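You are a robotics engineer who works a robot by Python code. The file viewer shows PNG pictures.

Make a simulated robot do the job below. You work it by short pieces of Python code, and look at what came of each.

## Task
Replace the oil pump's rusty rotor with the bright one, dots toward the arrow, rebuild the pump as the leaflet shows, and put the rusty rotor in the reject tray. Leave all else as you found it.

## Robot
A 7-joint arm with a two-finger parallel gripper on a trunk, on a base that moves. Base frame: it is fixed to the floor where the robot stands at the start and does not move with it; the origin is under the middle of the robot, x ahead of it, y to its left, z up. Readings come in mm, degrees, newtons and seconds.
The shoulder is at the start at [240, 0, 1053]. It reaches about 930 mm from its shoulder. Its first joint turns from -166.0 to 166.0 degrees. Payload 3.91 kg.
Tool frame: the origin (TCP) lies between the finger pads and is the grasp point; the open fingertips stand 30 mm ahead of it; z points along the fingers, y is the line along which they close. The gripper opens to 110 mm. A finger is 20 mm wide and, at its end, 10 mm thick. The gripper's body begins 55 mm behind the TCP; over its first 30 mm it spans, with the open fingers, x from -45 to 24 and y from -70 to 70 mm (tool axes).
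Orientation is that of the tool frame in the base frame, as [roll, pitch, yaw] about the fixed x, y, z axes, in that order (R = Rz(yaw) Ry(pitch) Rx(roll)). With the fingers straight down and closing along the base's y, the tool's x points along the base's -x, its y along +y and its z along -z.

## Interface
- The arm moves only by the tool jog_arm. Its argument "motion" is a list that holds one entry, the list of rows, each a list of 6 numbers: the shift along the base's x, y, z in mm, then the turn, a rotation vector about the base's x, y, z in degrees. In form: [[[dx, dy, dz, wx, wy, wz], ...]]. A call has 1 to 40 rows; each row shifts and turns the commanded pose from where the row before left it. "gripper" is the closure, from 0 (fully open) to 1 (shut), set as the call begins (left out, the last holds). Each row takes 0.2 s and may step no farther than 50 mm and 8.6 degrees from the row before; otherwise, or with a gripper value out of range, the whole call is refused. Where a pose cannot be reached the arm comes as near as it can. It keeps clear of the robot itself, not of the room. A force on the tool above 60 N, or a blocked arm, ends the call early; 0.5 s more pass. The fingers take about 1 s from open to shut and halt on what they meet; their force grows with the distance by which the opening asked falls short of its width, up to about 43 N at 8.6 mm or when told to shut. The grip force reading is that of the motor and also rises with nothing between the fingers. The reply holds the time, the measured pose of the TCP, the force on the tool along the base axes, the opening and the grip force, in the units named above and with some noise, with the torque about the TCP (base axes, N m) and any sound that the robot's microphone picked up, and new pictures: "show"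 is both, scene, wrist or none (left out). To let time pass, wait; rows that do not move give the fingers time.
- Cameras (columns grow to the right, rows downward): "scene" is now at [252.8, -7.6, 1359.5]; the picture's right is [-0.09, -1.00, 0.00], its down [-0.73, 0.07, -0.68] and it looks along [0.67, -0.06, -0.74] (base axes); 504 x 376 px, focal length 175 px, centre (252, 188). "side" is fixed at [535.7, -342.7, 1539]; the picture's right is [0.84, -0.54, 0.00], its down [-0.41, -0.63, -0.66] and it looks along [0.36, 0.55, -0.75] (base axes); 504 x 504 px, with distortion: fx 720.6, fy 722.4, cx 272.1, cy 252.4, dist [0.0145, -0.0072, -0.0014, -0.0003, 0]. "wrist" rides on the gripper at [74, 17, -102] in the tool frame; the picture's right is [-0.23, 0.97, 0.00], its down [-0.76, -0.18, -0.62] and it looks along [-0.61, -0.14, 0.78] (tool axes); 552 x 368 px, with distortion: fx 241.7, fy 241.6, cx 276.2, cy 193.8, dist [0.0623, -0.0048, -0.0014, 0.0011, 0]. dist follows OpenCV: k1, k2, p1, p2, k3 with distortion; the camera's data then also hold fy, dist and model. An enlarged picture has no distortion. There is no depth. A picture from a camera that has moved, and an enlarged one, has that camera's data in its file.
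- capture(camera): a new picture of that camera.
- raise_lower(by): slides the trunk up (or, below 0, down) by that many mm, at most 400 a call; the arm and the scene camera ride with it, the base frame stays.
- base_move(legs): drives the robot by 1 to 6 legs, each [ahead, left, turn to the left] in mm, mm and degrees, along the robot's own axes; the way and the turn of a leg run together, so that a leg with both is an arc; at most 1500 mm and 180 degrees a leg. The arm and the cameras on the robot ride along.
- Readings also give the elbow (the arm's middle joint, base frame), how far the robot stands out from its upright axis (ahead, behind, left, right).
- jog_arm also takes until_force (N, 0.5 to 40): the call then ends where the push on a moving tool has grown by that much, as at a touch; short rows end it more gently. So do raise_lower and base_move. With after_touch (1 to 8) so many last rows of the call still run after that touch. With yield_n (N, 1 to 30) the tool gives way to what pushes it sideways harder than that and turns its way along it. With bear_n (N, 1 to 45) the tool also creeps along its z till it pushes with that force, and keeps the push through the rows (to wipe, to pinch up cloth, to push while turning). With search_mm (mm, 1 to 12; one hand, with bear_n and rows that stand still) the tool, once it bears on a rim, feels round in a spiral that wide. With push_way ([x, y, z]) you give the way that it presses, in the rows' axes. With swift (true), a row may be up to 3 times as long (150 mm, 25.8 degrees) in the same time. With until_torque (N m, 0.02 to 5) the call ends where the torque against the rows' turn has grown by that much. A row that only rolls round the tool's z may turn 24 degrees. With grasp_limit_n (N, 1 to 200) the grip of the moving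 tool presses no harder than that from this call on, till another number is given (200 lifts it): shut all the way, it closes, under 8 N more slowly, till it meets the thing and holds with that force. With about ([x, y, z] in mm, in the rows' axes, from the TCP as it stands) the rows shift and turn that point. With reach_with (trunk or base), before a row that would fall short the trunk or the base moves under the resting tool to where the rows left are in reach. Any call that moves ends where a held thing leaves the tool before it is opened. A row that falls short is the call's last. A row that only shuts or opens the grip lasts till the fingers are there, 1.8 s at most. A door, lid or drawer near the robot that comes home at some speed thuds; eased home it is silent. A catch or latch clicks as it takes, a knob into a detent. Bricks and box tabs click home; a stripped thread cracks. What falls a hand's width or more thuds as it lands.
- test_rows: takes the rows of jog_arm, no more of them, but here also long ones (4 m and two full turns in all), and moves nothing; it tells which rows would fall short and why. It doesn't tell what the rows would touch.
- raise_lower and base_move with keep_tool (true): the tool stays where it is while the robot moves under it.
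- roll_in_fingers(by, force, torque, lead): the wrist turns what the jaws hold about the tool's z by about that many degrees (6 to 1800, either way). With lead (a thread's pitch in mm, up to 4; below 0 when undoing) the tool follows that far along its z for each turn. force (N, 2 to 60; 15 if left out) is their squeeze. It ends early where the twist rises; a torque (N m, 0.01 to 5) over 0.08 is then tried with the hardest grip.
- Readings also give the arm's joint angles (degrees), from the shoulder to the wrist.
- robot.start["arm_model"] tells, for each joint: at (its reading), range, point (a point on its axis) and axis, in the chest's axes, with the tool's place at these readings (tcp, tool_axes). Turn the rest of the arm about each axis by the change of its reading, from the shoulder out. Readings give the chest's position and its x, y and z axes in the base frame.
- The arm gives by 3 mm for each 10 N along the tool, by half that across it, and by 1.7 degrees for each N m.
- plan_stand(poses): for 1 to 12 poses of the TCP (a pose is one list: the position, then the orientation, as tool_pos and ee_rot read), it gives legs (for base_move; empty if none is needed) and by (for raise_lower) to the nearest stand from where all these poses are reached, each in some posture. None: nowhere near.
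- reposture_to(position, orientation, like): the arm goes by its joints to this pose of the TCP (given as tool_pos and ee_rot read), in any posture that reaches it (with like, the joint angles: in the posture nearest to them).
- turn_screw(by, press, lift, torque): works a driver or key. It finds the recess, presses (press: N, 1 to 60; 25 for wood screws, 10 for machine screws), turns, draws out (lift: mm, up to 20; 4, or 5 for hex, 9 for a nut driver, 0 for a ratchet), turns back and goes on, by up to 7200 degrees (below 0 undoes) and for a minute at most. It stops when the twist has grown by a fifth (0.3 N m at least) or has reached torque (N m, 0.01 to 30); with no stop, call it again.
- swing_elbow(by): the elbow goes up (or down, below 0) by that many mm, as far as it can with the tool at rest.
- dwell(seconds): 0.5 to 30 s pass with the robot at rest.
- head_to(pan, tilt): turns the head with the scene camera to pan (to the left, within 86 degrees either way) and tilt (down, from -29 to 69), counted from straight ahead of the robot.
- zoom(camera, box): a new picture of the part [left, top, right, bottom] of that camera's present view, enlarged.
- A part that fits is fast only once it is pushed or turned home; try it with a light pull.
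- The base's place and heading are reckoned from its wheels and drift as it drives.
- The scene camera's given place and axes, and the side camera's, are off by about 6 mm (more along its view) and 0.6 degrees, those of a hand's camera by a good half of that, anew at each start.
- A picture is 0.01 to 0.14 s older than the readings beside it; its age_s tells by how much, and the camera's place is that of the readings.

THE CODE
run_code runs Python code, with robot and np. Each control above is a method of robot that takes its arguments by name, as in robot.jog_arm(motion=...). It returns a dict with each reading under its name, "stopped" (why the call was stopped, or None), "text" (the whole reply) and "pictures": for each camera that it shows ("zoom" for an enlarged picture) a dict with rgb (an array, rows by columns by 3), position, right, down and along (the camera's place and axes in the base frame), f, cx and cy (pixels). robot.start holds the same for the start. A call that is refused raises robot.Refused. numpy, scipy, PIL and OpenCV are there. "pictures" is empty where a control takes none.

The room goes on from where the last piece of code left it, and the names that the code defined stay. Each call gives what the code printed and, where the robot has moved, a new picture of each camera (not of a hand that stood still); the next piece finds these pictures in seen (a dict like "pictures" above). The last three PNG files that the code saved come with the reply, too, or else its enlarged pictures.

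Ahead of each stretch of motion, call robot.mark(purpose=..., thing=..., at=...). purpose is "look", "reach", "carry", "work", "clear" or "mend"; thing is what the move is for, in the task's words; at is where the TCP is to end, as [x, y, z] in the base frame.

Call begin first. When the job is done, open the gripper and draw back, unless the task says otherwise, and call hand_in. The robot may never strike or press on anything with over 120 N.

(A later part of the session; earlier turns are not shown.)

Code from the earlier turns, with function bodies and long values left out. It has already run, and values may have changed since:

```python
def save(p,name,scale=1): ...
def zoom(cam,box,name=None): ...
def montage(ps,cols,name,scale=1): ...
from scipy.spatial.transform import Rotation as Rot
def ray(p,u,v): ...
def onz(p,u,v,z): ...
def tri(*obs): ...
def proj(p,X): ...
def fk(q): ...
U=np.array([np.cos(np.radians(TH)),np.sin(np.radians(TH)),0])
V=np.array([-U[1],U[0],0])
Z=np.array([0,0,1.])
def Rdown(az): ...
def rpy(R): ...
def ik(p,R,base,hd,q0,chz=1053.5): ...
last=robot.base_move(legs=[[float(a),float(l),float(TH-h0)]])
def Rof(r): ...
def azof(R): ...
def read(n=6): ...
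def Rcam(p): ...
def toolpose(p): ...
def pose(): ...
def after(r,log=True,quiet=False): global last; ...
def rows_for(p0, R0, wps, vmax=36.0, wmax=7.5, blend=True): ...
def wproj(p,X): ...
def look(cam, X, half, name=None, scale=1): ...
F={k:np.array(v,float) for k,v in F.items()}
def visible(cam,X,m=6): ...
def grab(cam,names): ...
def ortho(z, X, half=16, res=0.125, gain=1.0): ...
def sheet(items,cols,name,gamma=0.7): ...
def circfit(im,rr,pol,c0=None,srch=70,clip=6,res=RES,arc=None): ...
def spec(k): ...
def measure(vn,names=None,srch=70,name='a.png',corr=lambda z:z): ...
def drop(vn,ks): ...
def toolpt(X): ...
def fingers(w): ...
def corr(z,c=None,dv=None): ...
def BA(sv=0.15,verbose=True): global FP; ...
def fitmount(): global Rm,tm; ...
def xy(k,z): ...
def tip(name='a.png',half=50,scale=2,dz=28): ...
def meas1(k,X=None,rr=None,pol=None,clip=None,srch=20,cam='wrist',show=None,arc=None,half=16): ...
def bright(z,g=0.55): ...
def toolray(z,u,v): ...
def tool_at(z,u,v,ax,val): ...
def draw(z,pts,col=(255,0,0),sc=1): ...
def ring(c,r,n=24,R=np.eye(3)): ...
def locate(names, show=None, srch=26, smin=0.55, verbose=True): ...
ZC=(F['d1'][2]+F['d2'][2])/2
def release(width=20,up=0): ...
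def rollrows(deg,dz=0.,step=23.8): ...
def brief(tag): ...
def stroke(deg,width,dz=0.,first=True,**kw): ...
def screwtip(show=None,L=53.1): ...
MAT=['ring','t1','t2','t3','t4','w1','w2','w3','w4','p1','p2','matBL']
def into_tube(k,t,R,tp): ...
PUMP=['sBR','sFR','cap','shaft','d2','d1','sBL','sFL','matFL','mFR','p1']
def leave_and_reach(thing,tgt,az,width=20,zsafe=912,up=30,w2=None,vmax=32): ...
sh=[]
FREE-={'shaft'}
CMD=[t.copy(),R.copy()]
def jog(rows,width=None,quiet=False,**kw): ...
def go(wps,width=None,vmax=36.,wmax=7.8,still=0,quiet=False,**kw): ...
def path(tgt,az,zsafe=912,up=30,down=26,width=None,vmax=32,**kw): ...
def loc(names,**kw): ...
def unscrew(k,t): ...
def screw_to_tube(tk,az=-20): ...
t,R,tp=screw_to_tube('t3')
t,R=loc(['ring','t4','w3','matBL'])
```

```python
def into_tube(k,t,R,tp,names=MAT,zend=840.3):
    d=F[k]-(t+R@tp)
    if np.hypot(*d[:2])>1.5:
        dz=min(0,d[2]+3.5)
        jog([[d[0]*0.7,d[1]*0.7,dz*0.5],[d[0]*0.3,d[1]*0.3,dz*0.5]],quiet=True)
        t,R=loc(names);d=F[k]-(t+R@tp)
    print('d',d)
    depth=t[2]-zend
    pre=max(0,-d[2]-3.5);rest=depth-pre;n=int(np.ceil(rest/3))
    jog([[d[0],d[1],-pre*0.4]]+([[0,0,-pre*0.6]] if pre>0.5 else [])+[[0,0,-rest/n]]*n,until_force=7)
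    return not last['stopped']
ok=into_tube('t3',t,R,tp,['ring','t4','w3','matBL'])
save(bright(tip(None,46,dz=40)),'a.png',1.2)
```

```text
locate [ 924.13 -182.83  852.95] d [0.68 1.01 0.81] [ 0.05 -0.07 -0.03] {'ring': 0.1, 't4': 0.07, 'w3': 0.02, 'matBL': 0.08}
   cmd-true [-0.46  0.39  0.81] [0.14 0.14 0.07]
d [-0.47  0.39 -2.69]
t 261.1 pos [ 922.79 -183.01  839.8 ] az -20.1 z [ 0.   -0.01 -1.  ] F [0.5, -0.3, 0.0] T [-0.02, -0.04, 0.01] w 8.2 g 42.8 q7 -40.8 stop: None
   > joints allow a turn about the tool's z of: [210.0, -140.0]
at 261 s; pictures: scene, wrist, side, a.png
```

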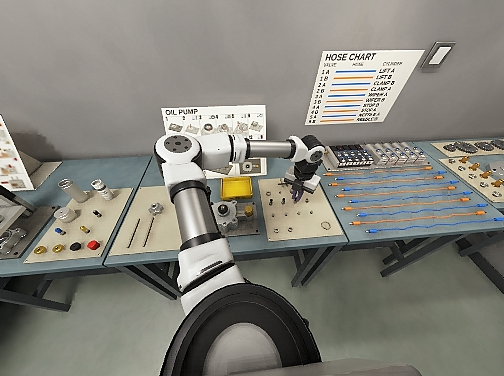

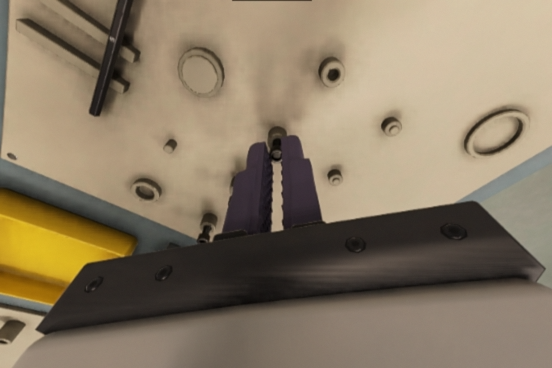

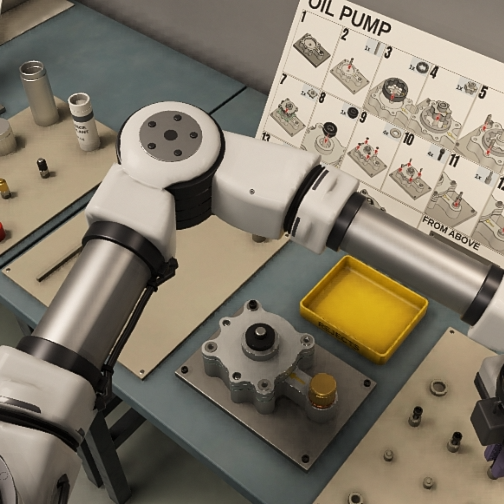

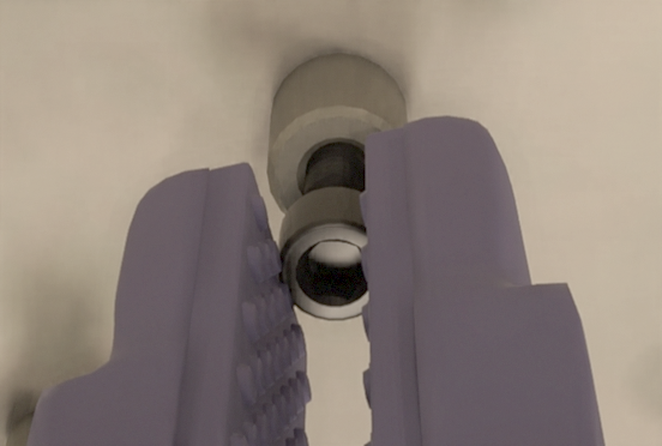

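```python
leave_and_reach(('cover screw','cover screw'),xy('sBL',871.5),-22)
sh=[]
t,R=loc(PUMP,show=sh)
print(R.T@(F['sBL']-t));sheet(sh,7,'a.png')
```

```text
t 265.3 pos [800.12 117.21 870.16] az -22.2 z [ 0.   -0.01 -1.  ] F [0.3, 0.5, 0.3] T [-0.01, -0.03, 0.03] w 20.3 g 0.1 q7 -4.0 stop: None
   > joints allow a turn about the tool's z of: [170.0, -170.0]
locate [799.54 116.31 870.1 ] d [-0.58 -0.9  -0.05] [ 0.03 -0.04  0.23] {'d2': 0.14, 'sBL': 0.14}
   cmd-true [1.19 0.92 1.4 ] [ 0.32  0.17 -0.06]
[ 0.63 -1.41 27.61]
at 265 s; pictures: scene, wrist, side, a.png
```

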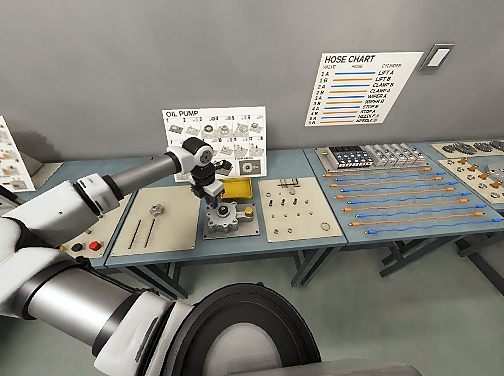

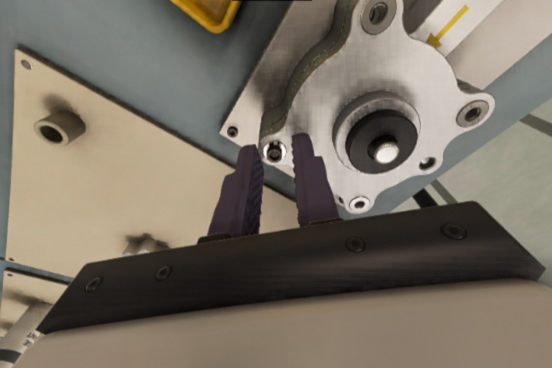

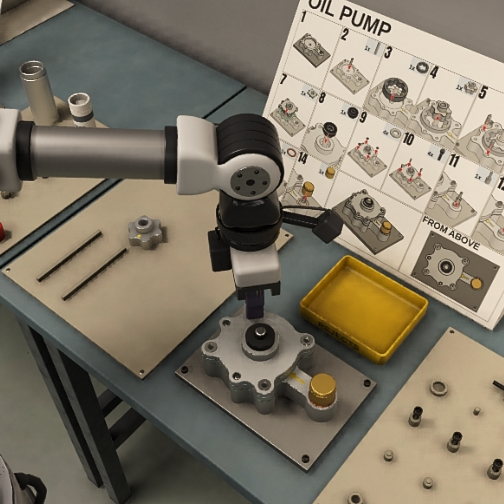

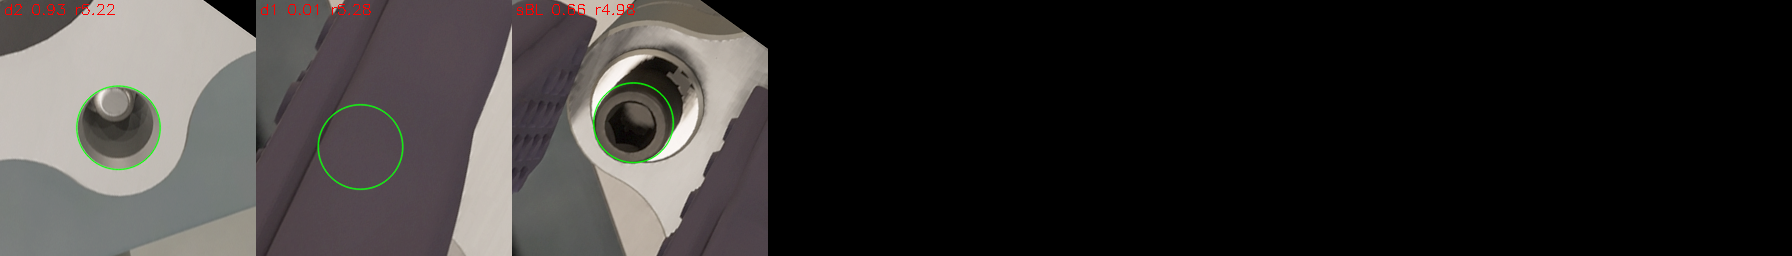

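```python
tt=t.copy();tt[:2]+=0.35*(F['sBL'][:2]-t[:2])
unscrew('sBL',tt)
save(bright(tip(None,46)),'b.png',1.2)
t,R,tp=screw_to_tube('t4',-25)
```

```text
roll 137 t 269.0 F [0.2, 0.5, 0.9] T [0.08, 0.01, 0.0] w 8.7 q7 -139.7 elb [467.0, 229.0, 1171.3] z 869.3 
roll -282 t 272.7 F [0.1, 0.2, -1.2] T [-0.02, 0.01, -0.02] w 17.7 q7 140.4 elb [464.5, 248.1, 1077.8] z 871.0 
roll 282 t 276.3 F [0.5, 1.5, 3.3] T [-0.01, 0.06, 0.02] w 8.6 q7 -139.7 elb [467.9, 230.9, 1168.9] z 871.4 
roll -282 t 280.0 F [0.3, -0.8, 0.5] T [0.04, -0.01, -0.04] w 18.5 q7 140.5 elb [467.4, 252.6, 1081.4] z 871.1 
roll 282 t 283.7 F [-0.1, 1.3, 3.1] T [0.01, 0.02, -0.04] w 7.5 q7 -139.5 elb [469.1, 228.9, 1168.9] z 871.8 
roll -282 t 287.5 F [0.4, -0.4, -0.6] T [-0.04, 0.0, -0.02] w 18.4 q7 140.2 elb [464.1, 249.6, 1077.5] z 872.6 
roll 282 t 291.2 F [-0.2, 0.9, 6.3] T [0.0, 0.01, -0.03] w 7.7 q7 -139.6 elb [469.7, 232.3, 1159.9] z 873.6 
roll -282 t 295.3 F [-0.4, -0.5, 0.3] T [0.01, 0.02, 0.03] w 17.5 q7 140.6 elb [464.1, 249.9, 1073.4] z 872.1 
roll 282 t 298.7 F [-0.6, -1.0, 5.1] T [-0.01, 0.01, -0.01] w 7.8 q7 -139.1 elb [468.0, 229.8, 1165.4] z 874.8 
roll -282 t 302.9 F [0.0, 0.2, 0.0] T [0.01, 0.02, -0.04] w 17.9 q7 140.1 elb [465.8, 251.0, 1073.7] z 874.9 
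roll 282 t 306.6 F [0.3, -1.2, 1.2] T [0.02, 0.01, 0.01] w 8.8 q7 -139.5 elb [468.2, 232.3, 1163.3] z 873.8 
roll -282 t 310.2 F [-1.0, -0.7, 0.2] T [0.01, -0.01, 0.0] w 18.5 q7 140.0 elb [466.2, 251.7, 1073.6] z 874.4 
roll 145 t 312.8 F [0.0, 0.7, -0.4] T [0.02, -0.01, -0.02] w 8.3 q7 -4.1 elb [465.0, 243.7, 1107.1] z 874.2 
t 314.1 pos [801.81 116.62 894.86] az -22.0 z [-0. -0. -1.] F [1.0, 0.1, 0.5] T [-0.02, 0.01, 0.0] w 8.3 g 42.9 q7 -3.6 stop: None
   > joints allow a turn about the tool's z of: [170.0, -170.0]
t 317.8 pos [ 940.91 -231.39  861.38] az -25.2 z [ 0.   -0.01 -1.  ] F [-0.4, -0.4, 0.7] T [0.0, -0.01, 0.03] w 8.3 g 43.4 q7 -37.3 stop: None
   > joints allow a turn about the tool's z of: [210.0, -140.0]
locate [ 941.35 -229.9   861.28] d [ 0.44  1.49 -0.1 ] [ 0.06 -0.07  0.03] {'ring': 0.11, 'w4': 0.03, 'matBL': 0.09}
   cmd-true [-1.05  0.01 -1.28] [0.25 0.19 0.16]
[ 0.63  0.08 53.1 ] 0.7843588632916311 [-1.27  0.27 64.11]
at 318 s; pictures: scene, wrist, side, b.png, a.png
```

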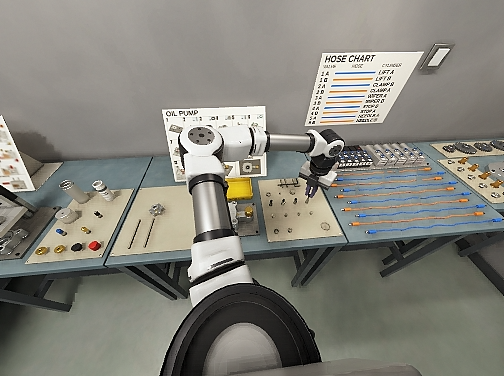

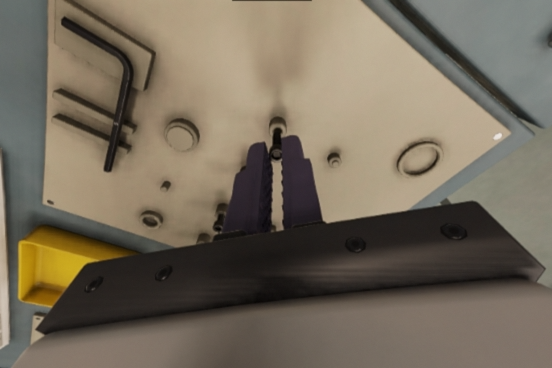

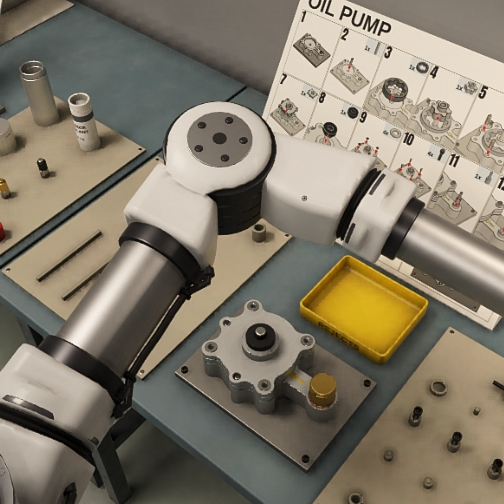

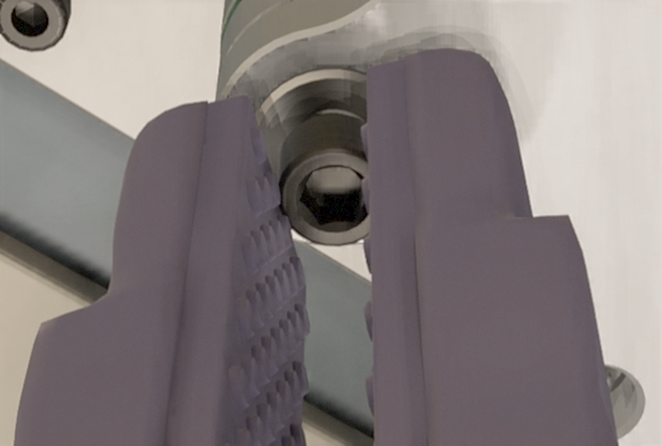

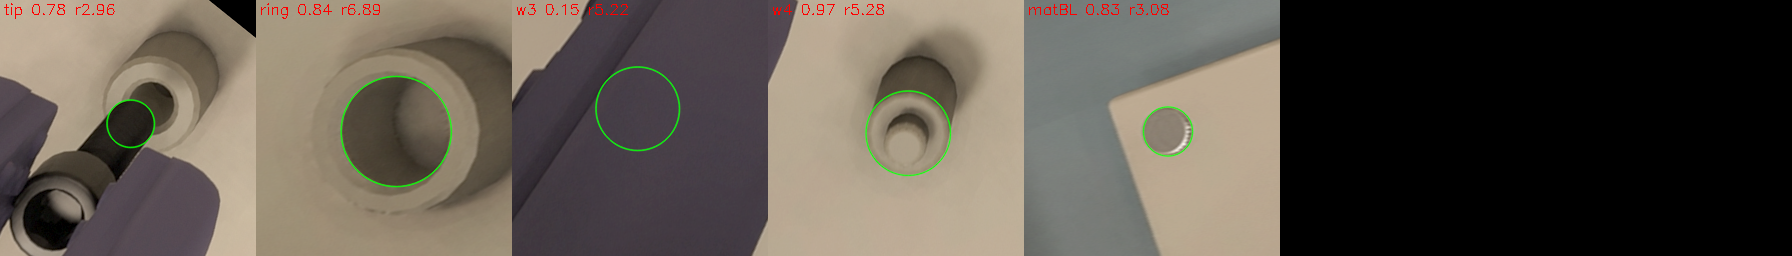

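```python
ok=into_tube('t4',t,R,tp,['ring','w4','matBL'])
save(bright(tip(None,46,dz=40)),'a.png',1.0)
montage([look('side',xy(k,ZC),16) for k in ['sBL','sFL','sFR','sBR']]+[look('side',xy('shaft',850),30),look('side',F['w1'],16)],3,'b.png')
```

```text
locate [ 940.04 -228.13  854.38] d [-0.05 -0.38 -0.27] [ 0.08 -0.06  0.15] {'ring': 0.06, 'w4': 0.04, 'matBL': 0.07}
   cmd-true [-0.45 -1.18 -0.61] [0.32 0.25 0.12]
d [-0.5  -1.12 -4.11]
t 320.4 pos [ 939.29 -229.45  840.49] az -25.3 z [ 0.   -0.01 -1.  ] F [0.7, 0.3, 2.9] T [0.0, -0.06, 0.01] w 8.3 g 42.9 q7 -38.0 stop: None
   > joints allow a turn about the tool's z of: [210.0, -140.0]
at 320 s; pictures: scene, wrist, side, a.png, b.png
```

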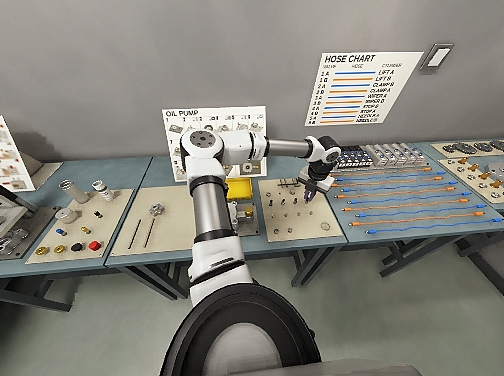

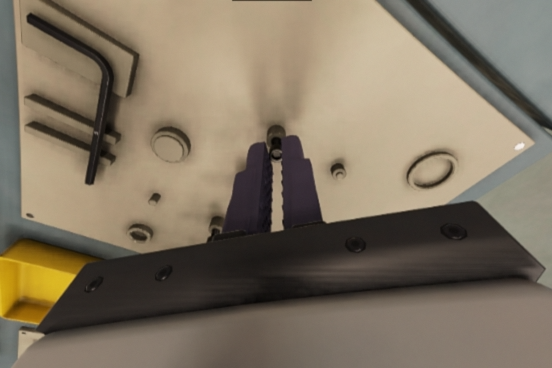

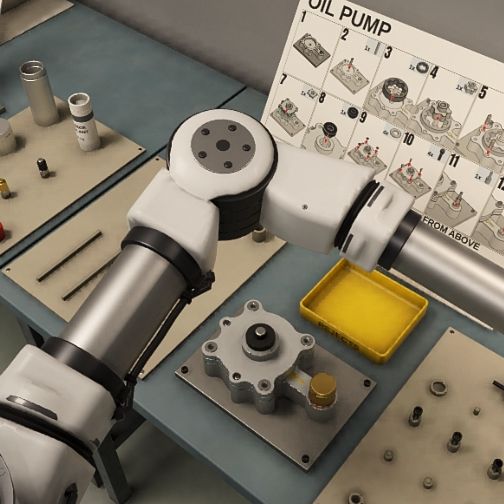

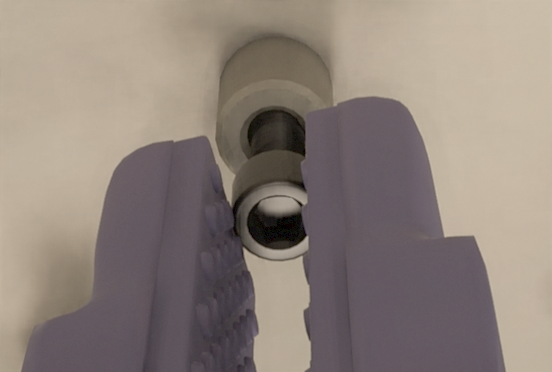

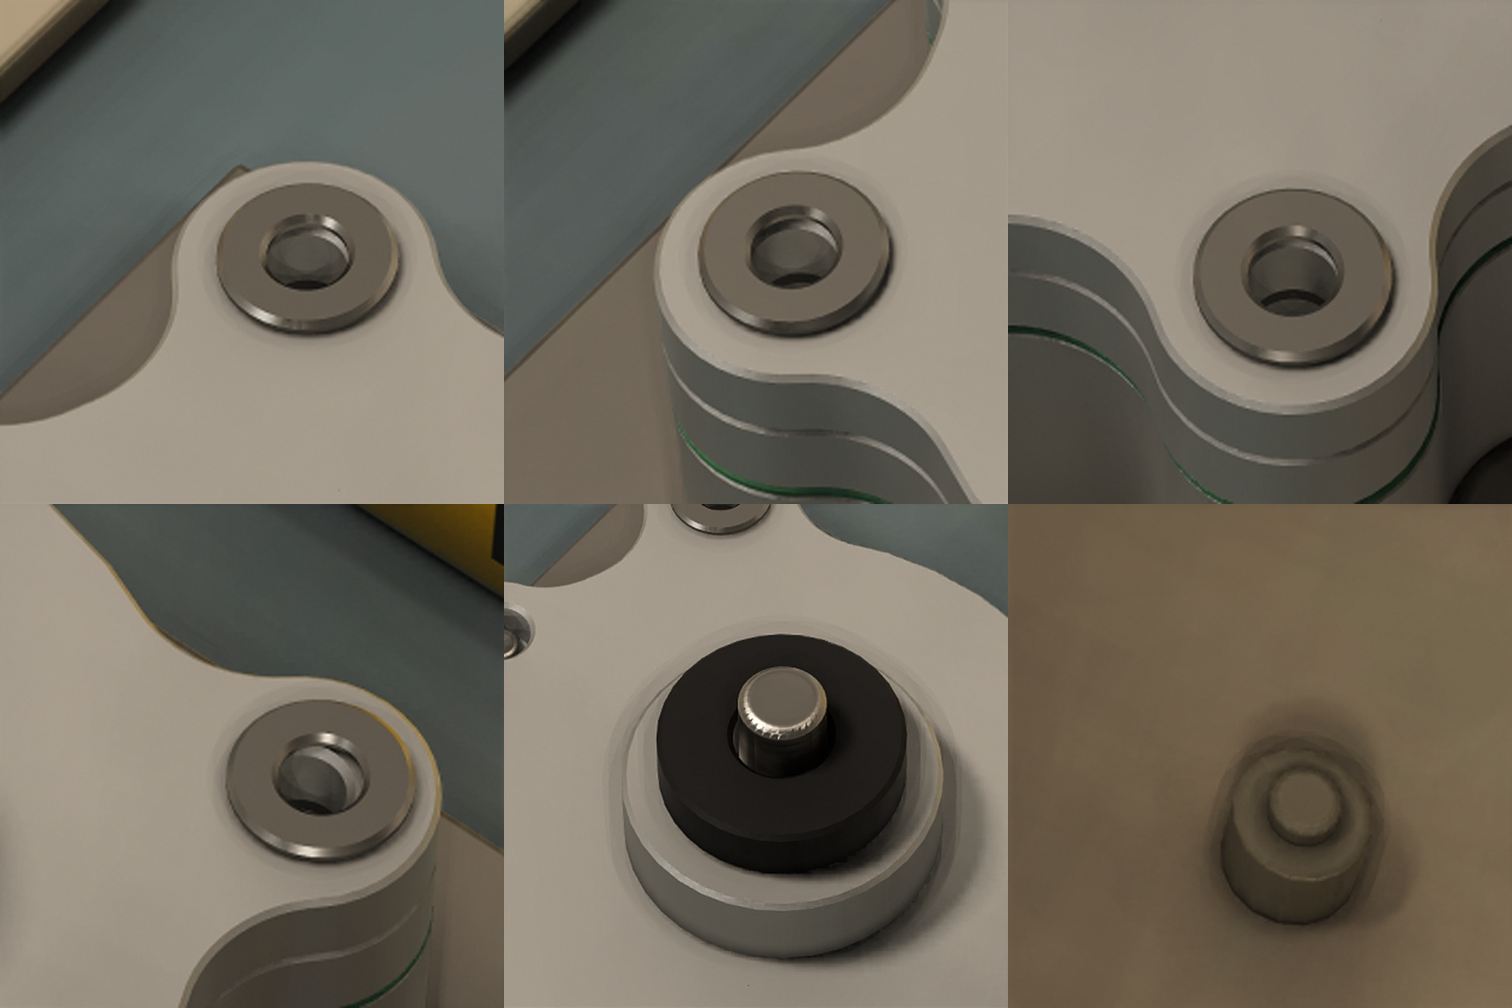

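```python
def uv(u,v,z): return u*U+v*V+z*Z
ZM=785.2
def washer_at(X,show=None,srch=40):
    Xp,Xt,s,z=meas1('washer',X,(7.0,7.6),0,4,srch=srch,show=show)
    return Xt,s
leave_and_reach(('cover screw','washer'),xy('sBR',ZC+30+6),-40,width=24)
sh=[]
Xt,s=washer_at(xy('sBR',ZC+1.2),sh);print(Xt,s)
t,R=loc(PUMP,show=sh)
sheet(sh,7,'a.png')
```

```text
t 324.2 pos [825.66  40.66 871.76] az -40.1 z [ 0.   -0.01 -1.  ] F [0.3, 0.6, 0.9] T [0.0, 0.05, 0.0] w 24.5 g 0.1 q7 2.1 stop: None
   > joints allow a turn about the tool's z of: [170.0, -180.0]
[ 1.98 -1.17 34.54] 0.9914452137927792
locate [826.02  40.72 871.6 ] d [ 0.35  0.06 -0.17] [ 0. -0. -0.] {'cap': 0.0}
   cmd-true [1.02 1.27 0.44] [0.32 0.08 0.13]
at 324 s; pictures: scene, wrist, side, a.png
```

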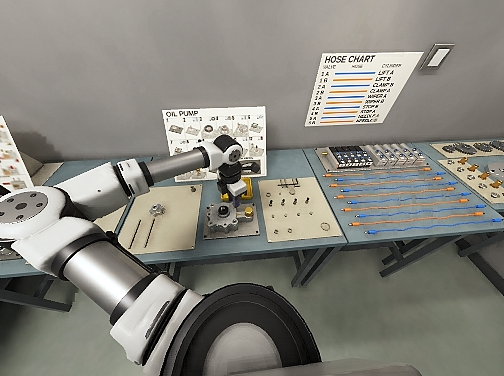

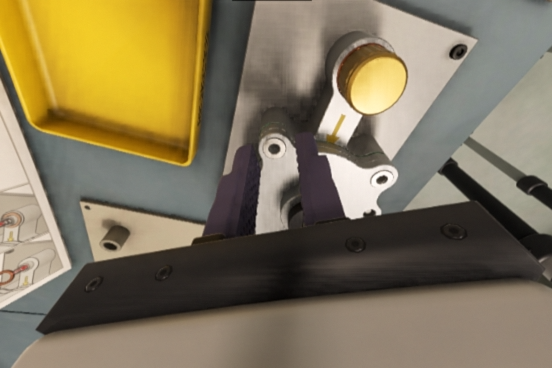

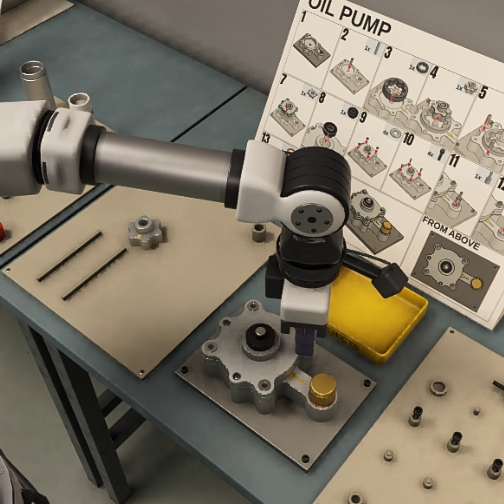

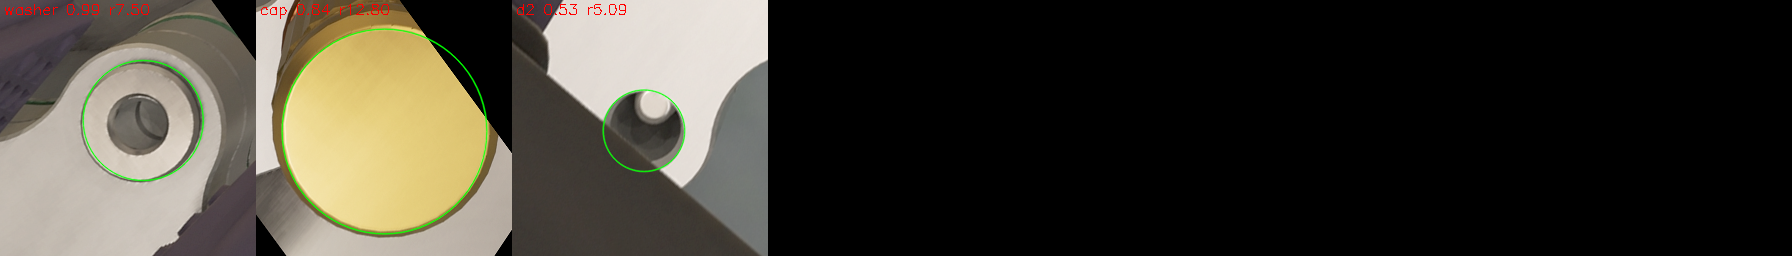

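```python
CMD[1]=Rot.from_rotvec([-0.25,-0.14,-0.05],degrees=True).as_matrix()@CMD[1]
def pinch_washer(Xt,w=10.5):
    R=CMD[1];d=R@np.array([Xt[0],Xt[1],0]);gap=Xt[2]+1.2-30
    rv=Rot.from_matrix(Rdown(azof(R))@R.T).as_rotvec(degrees=True)
    jog([np.r_[d[0],d[1],-max(0,gap-2.5),rv]]+[[0,0,-1]]*7,until_force=2.5)
    assert last['stopped']
    jog([[0,0,0],[0,0,0]],width=w)
pinch_washer(Xt)
save(bright(tip(None,46),0.8),'a.png',1.6)
```

```text
t 325.7 pos [828.28  41.64 866.72] az -40.2 z [-0.  0. -1.] F [0.6, -0.6, 0.0] T [0.02, -0.05, -0.03] w 24.4 g 0.0 q7 1.9 stop: stopped in row 5: the force on the tool changed by as much as was asked; the commanded pose now lies on the row's line, as far along as the tool got
   > joints allow a turn about the tool's z of: [170.0, -180.0]
   > stopped in row 5: the force on the tool changed by as much as was asked; the commanded pose now lies on the row's line, as far along as the tool got
t 326.6 pos [828.29  41.65 866.72] az -40.2 z [-0.  0. -1.] F [-0.6, -0.6, 0.2] T [0.01, -0.01, -0.01] w 13.5 g 12.4 q7 1.9 stop: None
   > mean force: [-0.18, 0.07, -0.09]
   > joints allow a turn about the tool's z of: [170.0, -180.0]
at 327 s; pictures: scene, wrist, side, a.png
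```

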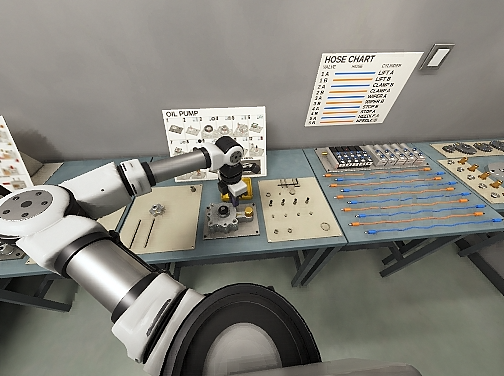

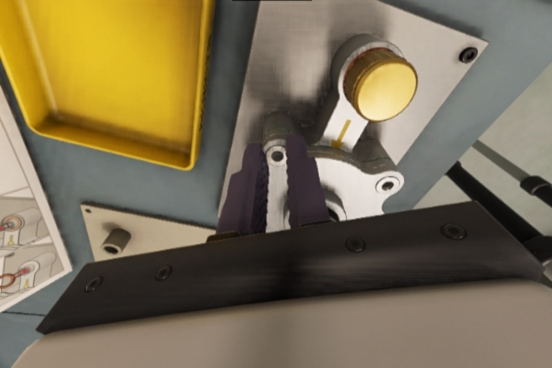

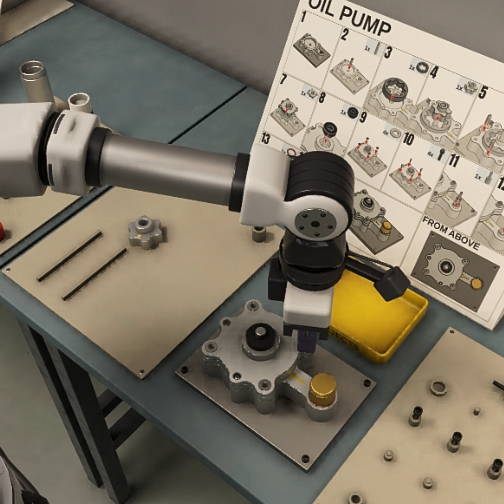

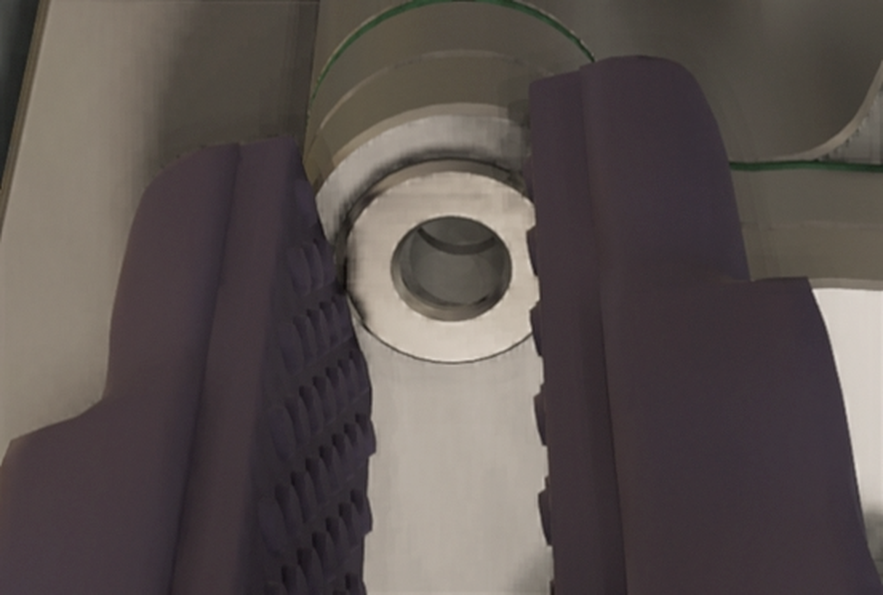

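```python
WP={'sBR':uv(830,-40,ZM),'sBL':uv(788,-40,ZM),'sFR':uv(746,-40,ZM),'sFL':uv(704,-40,ZM)}
robot.mark(purpose='carry',thing='washer',at=(WP['sBR']+[0,0,30]).tolist())
path(WP['sBR']+[0,0,36],-25,zsafe=895,up=18,down=30,vmax=28)
save(bright(tip(None,46),0.8),'a.png',1.6)
```

```text
t 329.3 pos [799.83 229.74 819.32] az -24.8 z [-0. -0. -1.] F [-0.7, -0.7, 0.5] T [0.02, -0.01, -0.03] w 13.5 g 12.1 q7 16.0 stop: None
   > joints allow a turn about the tool's z of: [150.0, -190.0]
at 329 s; pictures: scene, wrist, side, a.png
```

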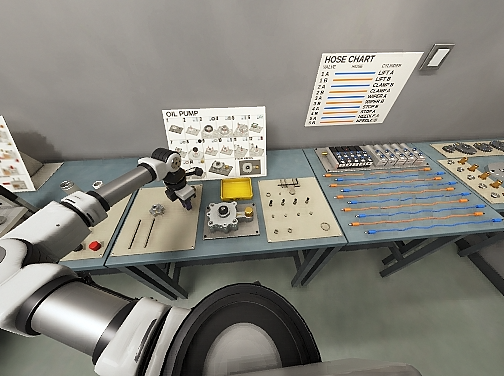

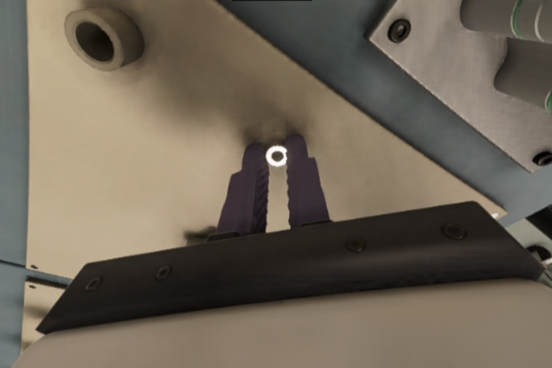

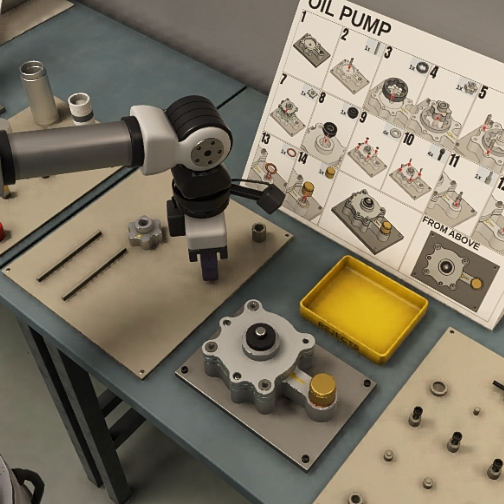

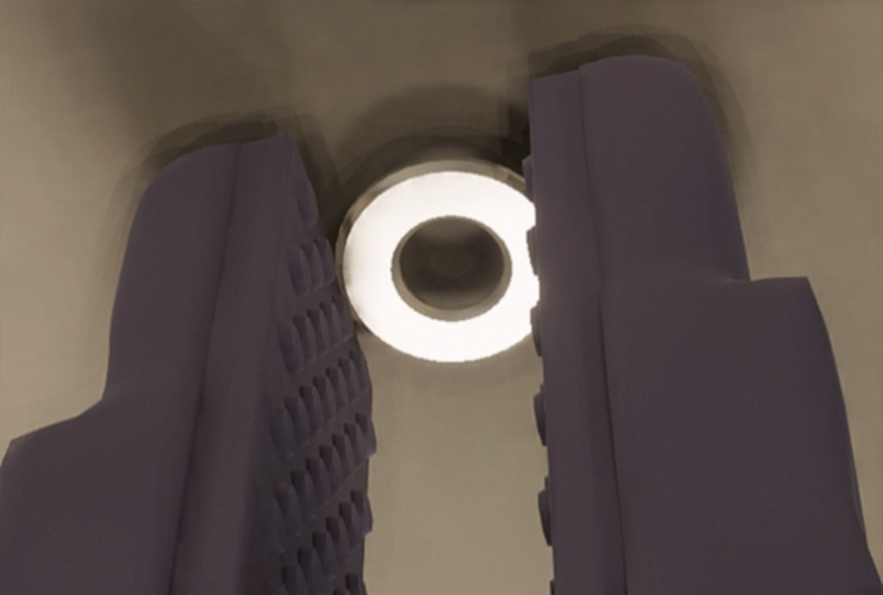

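```python
WPOS={}
def setdown_washer(k):
    jog([[0,0,-1.5]]+[[0,0,-1]]*9,until_force=2.5,quiet=True);brief('touch')
    assert last['stopped']
    WPOS[k]=pose()[0]-[0,0,29]
def fetch_washer(k,az,prev='washer'):
    leave_and_reach((prev,'washer'),xy(k,ZC+30+6),az,width=24,zsafe=900,up=25)
    sh=[];Xt,s=washer_at(xy(k,ZC+1.2),sh);print(Xt,s)
    assert s>0.7 and np.hypot(*Xt[:2])<4.5
    pinch_washer(Xt)
    assert 12.8<last['gripper_width']<15
    robot.mark(purpose='carry',thing='washer',at=(WP[k]+[0,0,30]).tolist())
    path(WP[k]+[0,0,36],-25,zsafe=895 if k!='sFR' else 905,up=18,down=30,vmax=28)
    z=tip(None,46);assert 12.8<last['gripper_width']<15
    return z
setdown_washer('sBR')
z=fetch_washer('sBL',-25)
save(bright(z,0.8),'a.png',1.2)
```

```text
touch t 331.3 F [0.9, -0.5, 0.5] T [0.05, -0.01, -0.01] w 13.5 q7 16.0 elb [443.6, 248.7, 1080.0] z 816.3 stopped in row 8: the force on the tool changed by as much as was asked; the commanded pose now lies on the row's line, as far along as the tool got
t 333.9 pos [800.81 115.71 870.97] az -24.9 z [-0. -0. -1.] F [0.7, -0.7, -1.2] T [-0.02, 0.0, -0.02] w 24.3 g 0.1 q7 -1.5 stop: None
   > joints allow a turn about the tool's z of: [170.0, -170.0]
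[-1.19 -1.9  33.73] 0.9999998675413324
t 335.5 pos [801.06 116.88 866.34] az -24.9 z [-0. -0. -1.] F [-0.5, -0.3, -0.5] T [-0.02, 0.05, 0.0] w 24.3 g 0.1 q7 -1.2 stop: stopped in row 6: the force on the tool changed by as much as was asked; the commanded pose now lies on the row's line, as far along as the tool got
   > joints allow a turn about the tool's z of: [170.0, -170.0]
   > stopped in row 6: the force on the tool changed by as much as was asked; the commanded pose now lies on the row's line, as far along as the tool got
t 336.5 pos [801.07 116.98 866.34] az -24.9 z [-0. -0. -1.] F [-0.3, 0.1, 0.4] T [-0.03, 0.03, 0.0] w 14.2 g 15.7 q7 -1.2 stop: None
   > mean force: [-0.01, -0.2, 0.18]
   > joints allow a turn about the tool's z of: [170.0, -170.0]
t 338.8 pos [758.47 218.03 820.66] az -25.4 z [ 0.01 -0.   -1.  ] F [-0.7, -0.2, 0.8] T [0.01, 0.02, 0.0] w 14.2 g 16.2 q7 15.0 stop: None
   > joints allow a turn about the tool's z of: [150.0, -190.0]
at 339 s; pictures: scene, wrist, side, a.png
```

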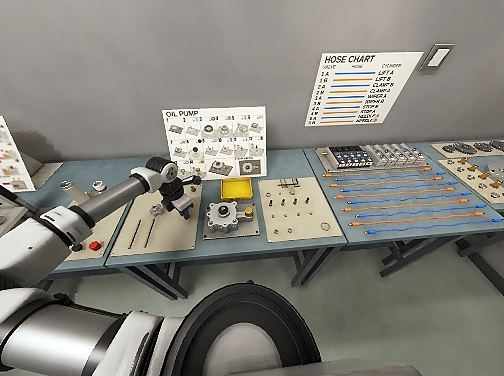

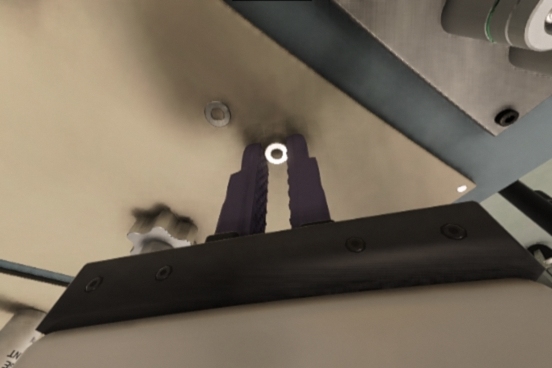

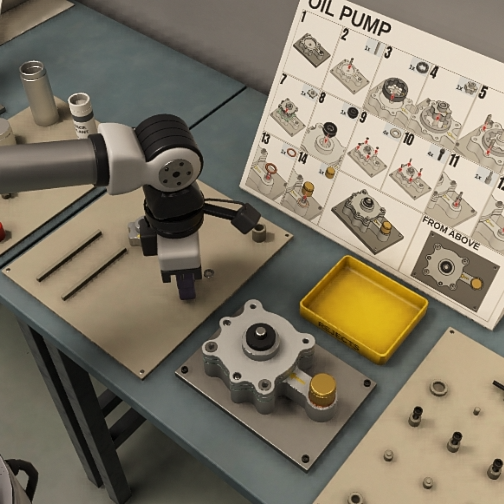

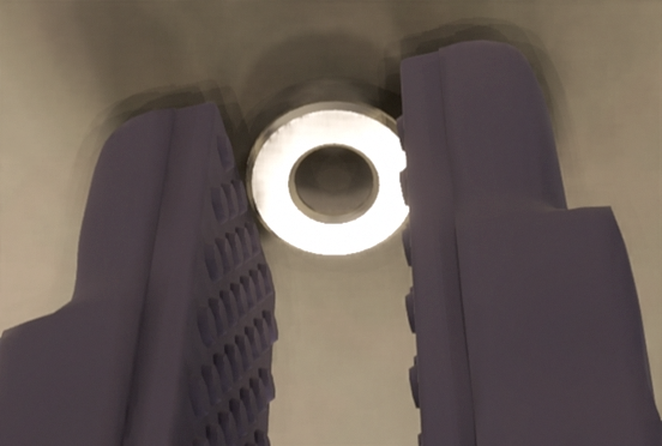

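```python
setdown_washer('sBL')
z1=fetch_washer('sFR',-40)
setdown_washer('sFR')
z2=fetch_washer('sFL',-30)
setdown_washer('sFL')
montage([bright(z1,0.8),bright(z2,0.8)],2,'a.png')
```

```text
touch t 340.8 F [-0.7, -0.4, 0.0] T [0.02, 0.01, 0.01] w 14.2 q7 14.9 elb [403.0, 249.8, 1087.9] z 814.9 stopped in row 8: the force on the tool changed by as much as was asked; the commanded pose now lies on the row's line, as far along as the tool got
t 344.1 pos [755.87  19.88 873.34] az -40.0 z [-0.    0.01 -1.  ] F [0.0, 0.5, 0.6] T [-0.03, 0.01, 0.0] w 24.3 g 0.1 q7 -3.6 stop: None
   > joints allow a turn about the tool's z of: [170.0, -170.0]
[ 1.1   2.13 36.09] 0.9983470812694158
t 345.8 pos [754.93  15.93 868.05] az -40.1 z [-0.  0. -1.] F [0.3, 0.1, 0.4] T [-0.02, 0.01, 0.03] w 24.3 g 0.1 q7 -4.4 stop: stopped in row 6: the force on the tool changed by as much as was asked; the commanded pose now lies on the row's line, as far along as the tool got
   > joints allow a turn about the tool's z of: [170.0, -170.0]
   > stopped in row 6: the force on the tool changed by as much as was asked; the commanded pose now lies on the row's line, as far along as the tool got
t 346.6 pos [754.93  16.02 868.15] az -40.1 z [-0.  0. -1.] F [-0.4, 0.2, -0.1] T [0.01, -0.01, 0.02] w 13.6 g 14.4 q7 -4.4 stop: None
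   > mean force: [-0.1, 0.01, 0.1]
   > joints allow a turn about the tool's z of: [170.0, -170.0]
t 349.3 pos [719.25 202.9  821.07] az -24.7 z [-0.   -0.01 -1.  ] F [0.3, -0.4, 0.3] T [-0.03, -0.01, -0.01] w 13.6 g 14.3 q7 13.3 stop: None
   > joints allow a turn about the tool's z of: [150.0, -180.0]
touch t 351.1 F [0.4, -0.6, 0.0] T [0.0, -0.02, 0.01] w 13.6 q7 13.2 elb [368.2, 242.5, 1097.2] z 816.1 stopped in row 7: the force on the tool changed by as much as was asked; the commanded pose now lies on the row's line, as far along as the tool got
t 354.1 pos [728.67  93.1  870.77] az -29.9 z [ 0.  0. -1.] F [0.0, -0.4, -0.3] T [0.01, -0.04, -0.03] w 24.5 g 0.1 q7 0.0 stop: None
   > joints allow a turn about the tool's z of: [170.0, -110.0]
[-0.06 -1.18 33.54] 0.9999999124899135
t 355.7 pos [729.91  93.44 866.83] az -29.9 z [ 0.  0. -1.] F [0.3, 0.2, 0.5] T [0.02, -0.02, 0.0] w 24.5 g 0.1 q7 0.2 stop: stopped in row 5: the force on the tool changed by as much as was asked; the commanded pose now lies on the row's line, as far along as the tool got
   > joints allow a turn about the tool's z of: [170.0, -120.0]
   > stopped in row 5: the force on the tool changed by as much as was asked; the commanded pose now lies on the row's line, as far along as the tool got
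t 356.4 pos [729.81  93.34 866.83] az -29.9 z [ 0.  0. -1.] F [-0.9, -0.7, 0.4] T [-0.01, -0.03, 0.04] w 13.2 g 13.4 q7 0.2 stop: None
   > mean force: [0.06, 0.04, -0.1]
   > joints allow a turn about the tool's z of: [170.0, -120.0]
t 358.6 pos [677.71 190.59 821.57] az -25.4 z [-0. -0. -1.] F [-0.5, 0.2, 0.0] T [0.0, 0.01, 0.0] w 13.2 g 13.4 q7 13.4 stop: None
   > joints allow a turn about the tool's z of: [150.0, -180.0]
touch t 360.8 F [-0.2, 0.5, 0.6] T [-0.02, 0.0, -0.04] w 13.2 q7 13.2 elb [329.8, 227.9, 1106.3] z 815.1 stopped in row 8: the force on the tool changed by as much as was asked; the commanded pose now lies on the row's line, as far along as the tool got
at 361 s; pictures: scene, wrist, side, a.png
```

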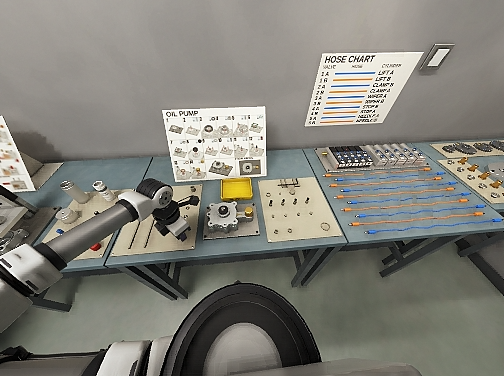

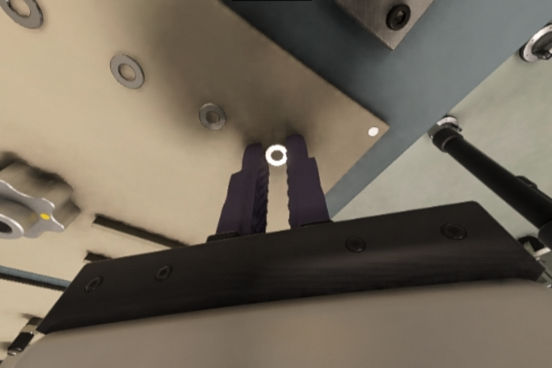

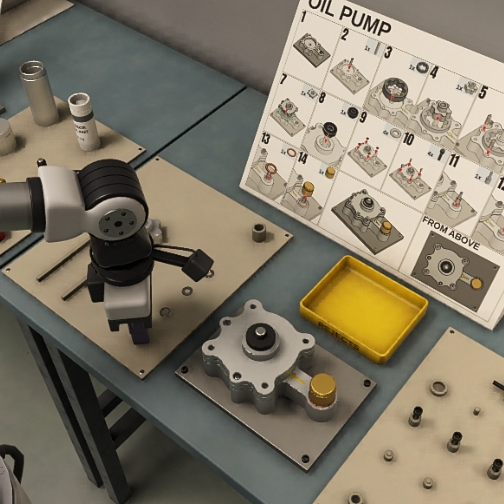

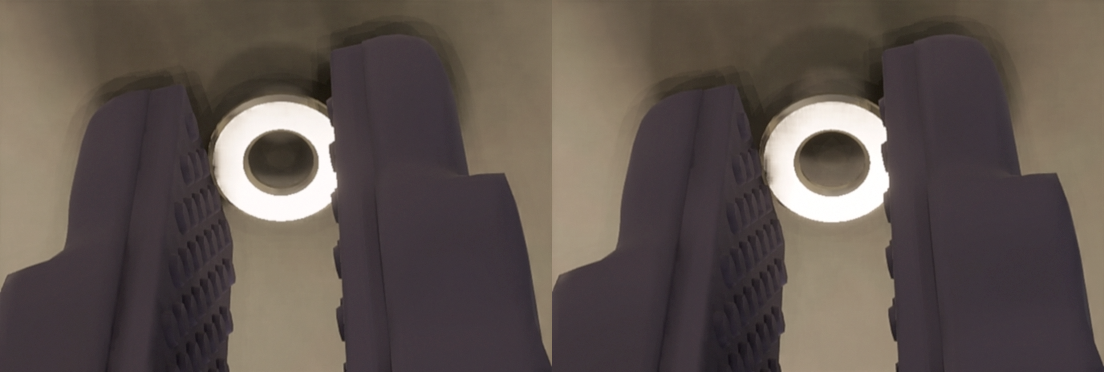

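```python
sh=[]
for k in ['sBL','sFL','sFR','sBR']:
    Xp,Xt,s,z=meas1('h'+k,xy(k,ZC),(3.2,4.4),1,6,cam='side',show=sh);print(k,Xp-xy(k,ZC),s)
sheet(sh,4,'b.png')
zz=look('side',xy('shaft',850),28)
c=F['shaft'].copy()
pts=ring(xy('shaft',ZC),21,36)+ring(xy('shaft',ZC+12),21,36)+ring(xy('shaft',ZC+12),16.5,36)+ring(xy('shaft',ZC+21),16.5,36)+ring(xy('shaft',866.6),4.5,12)
save(draw(zz,pts,sc=2),'a.png')
zr=look('side',F['rotor'],30);save(bright(zr,0.8),'c.png',2)
```

```text
sBL [-0.16 -0.69  0.  ] 0.8856330811588734
sFL [0.09 0.   0.  ] 0.9416274900920042
sFR [ 0.   -0.06  0.  ] 0.9590144144505164
sBR [-0.25 -0.69  0.  ] 0.9622859359507778
at 361 s; pictures: b.png, a.png, c.png
```

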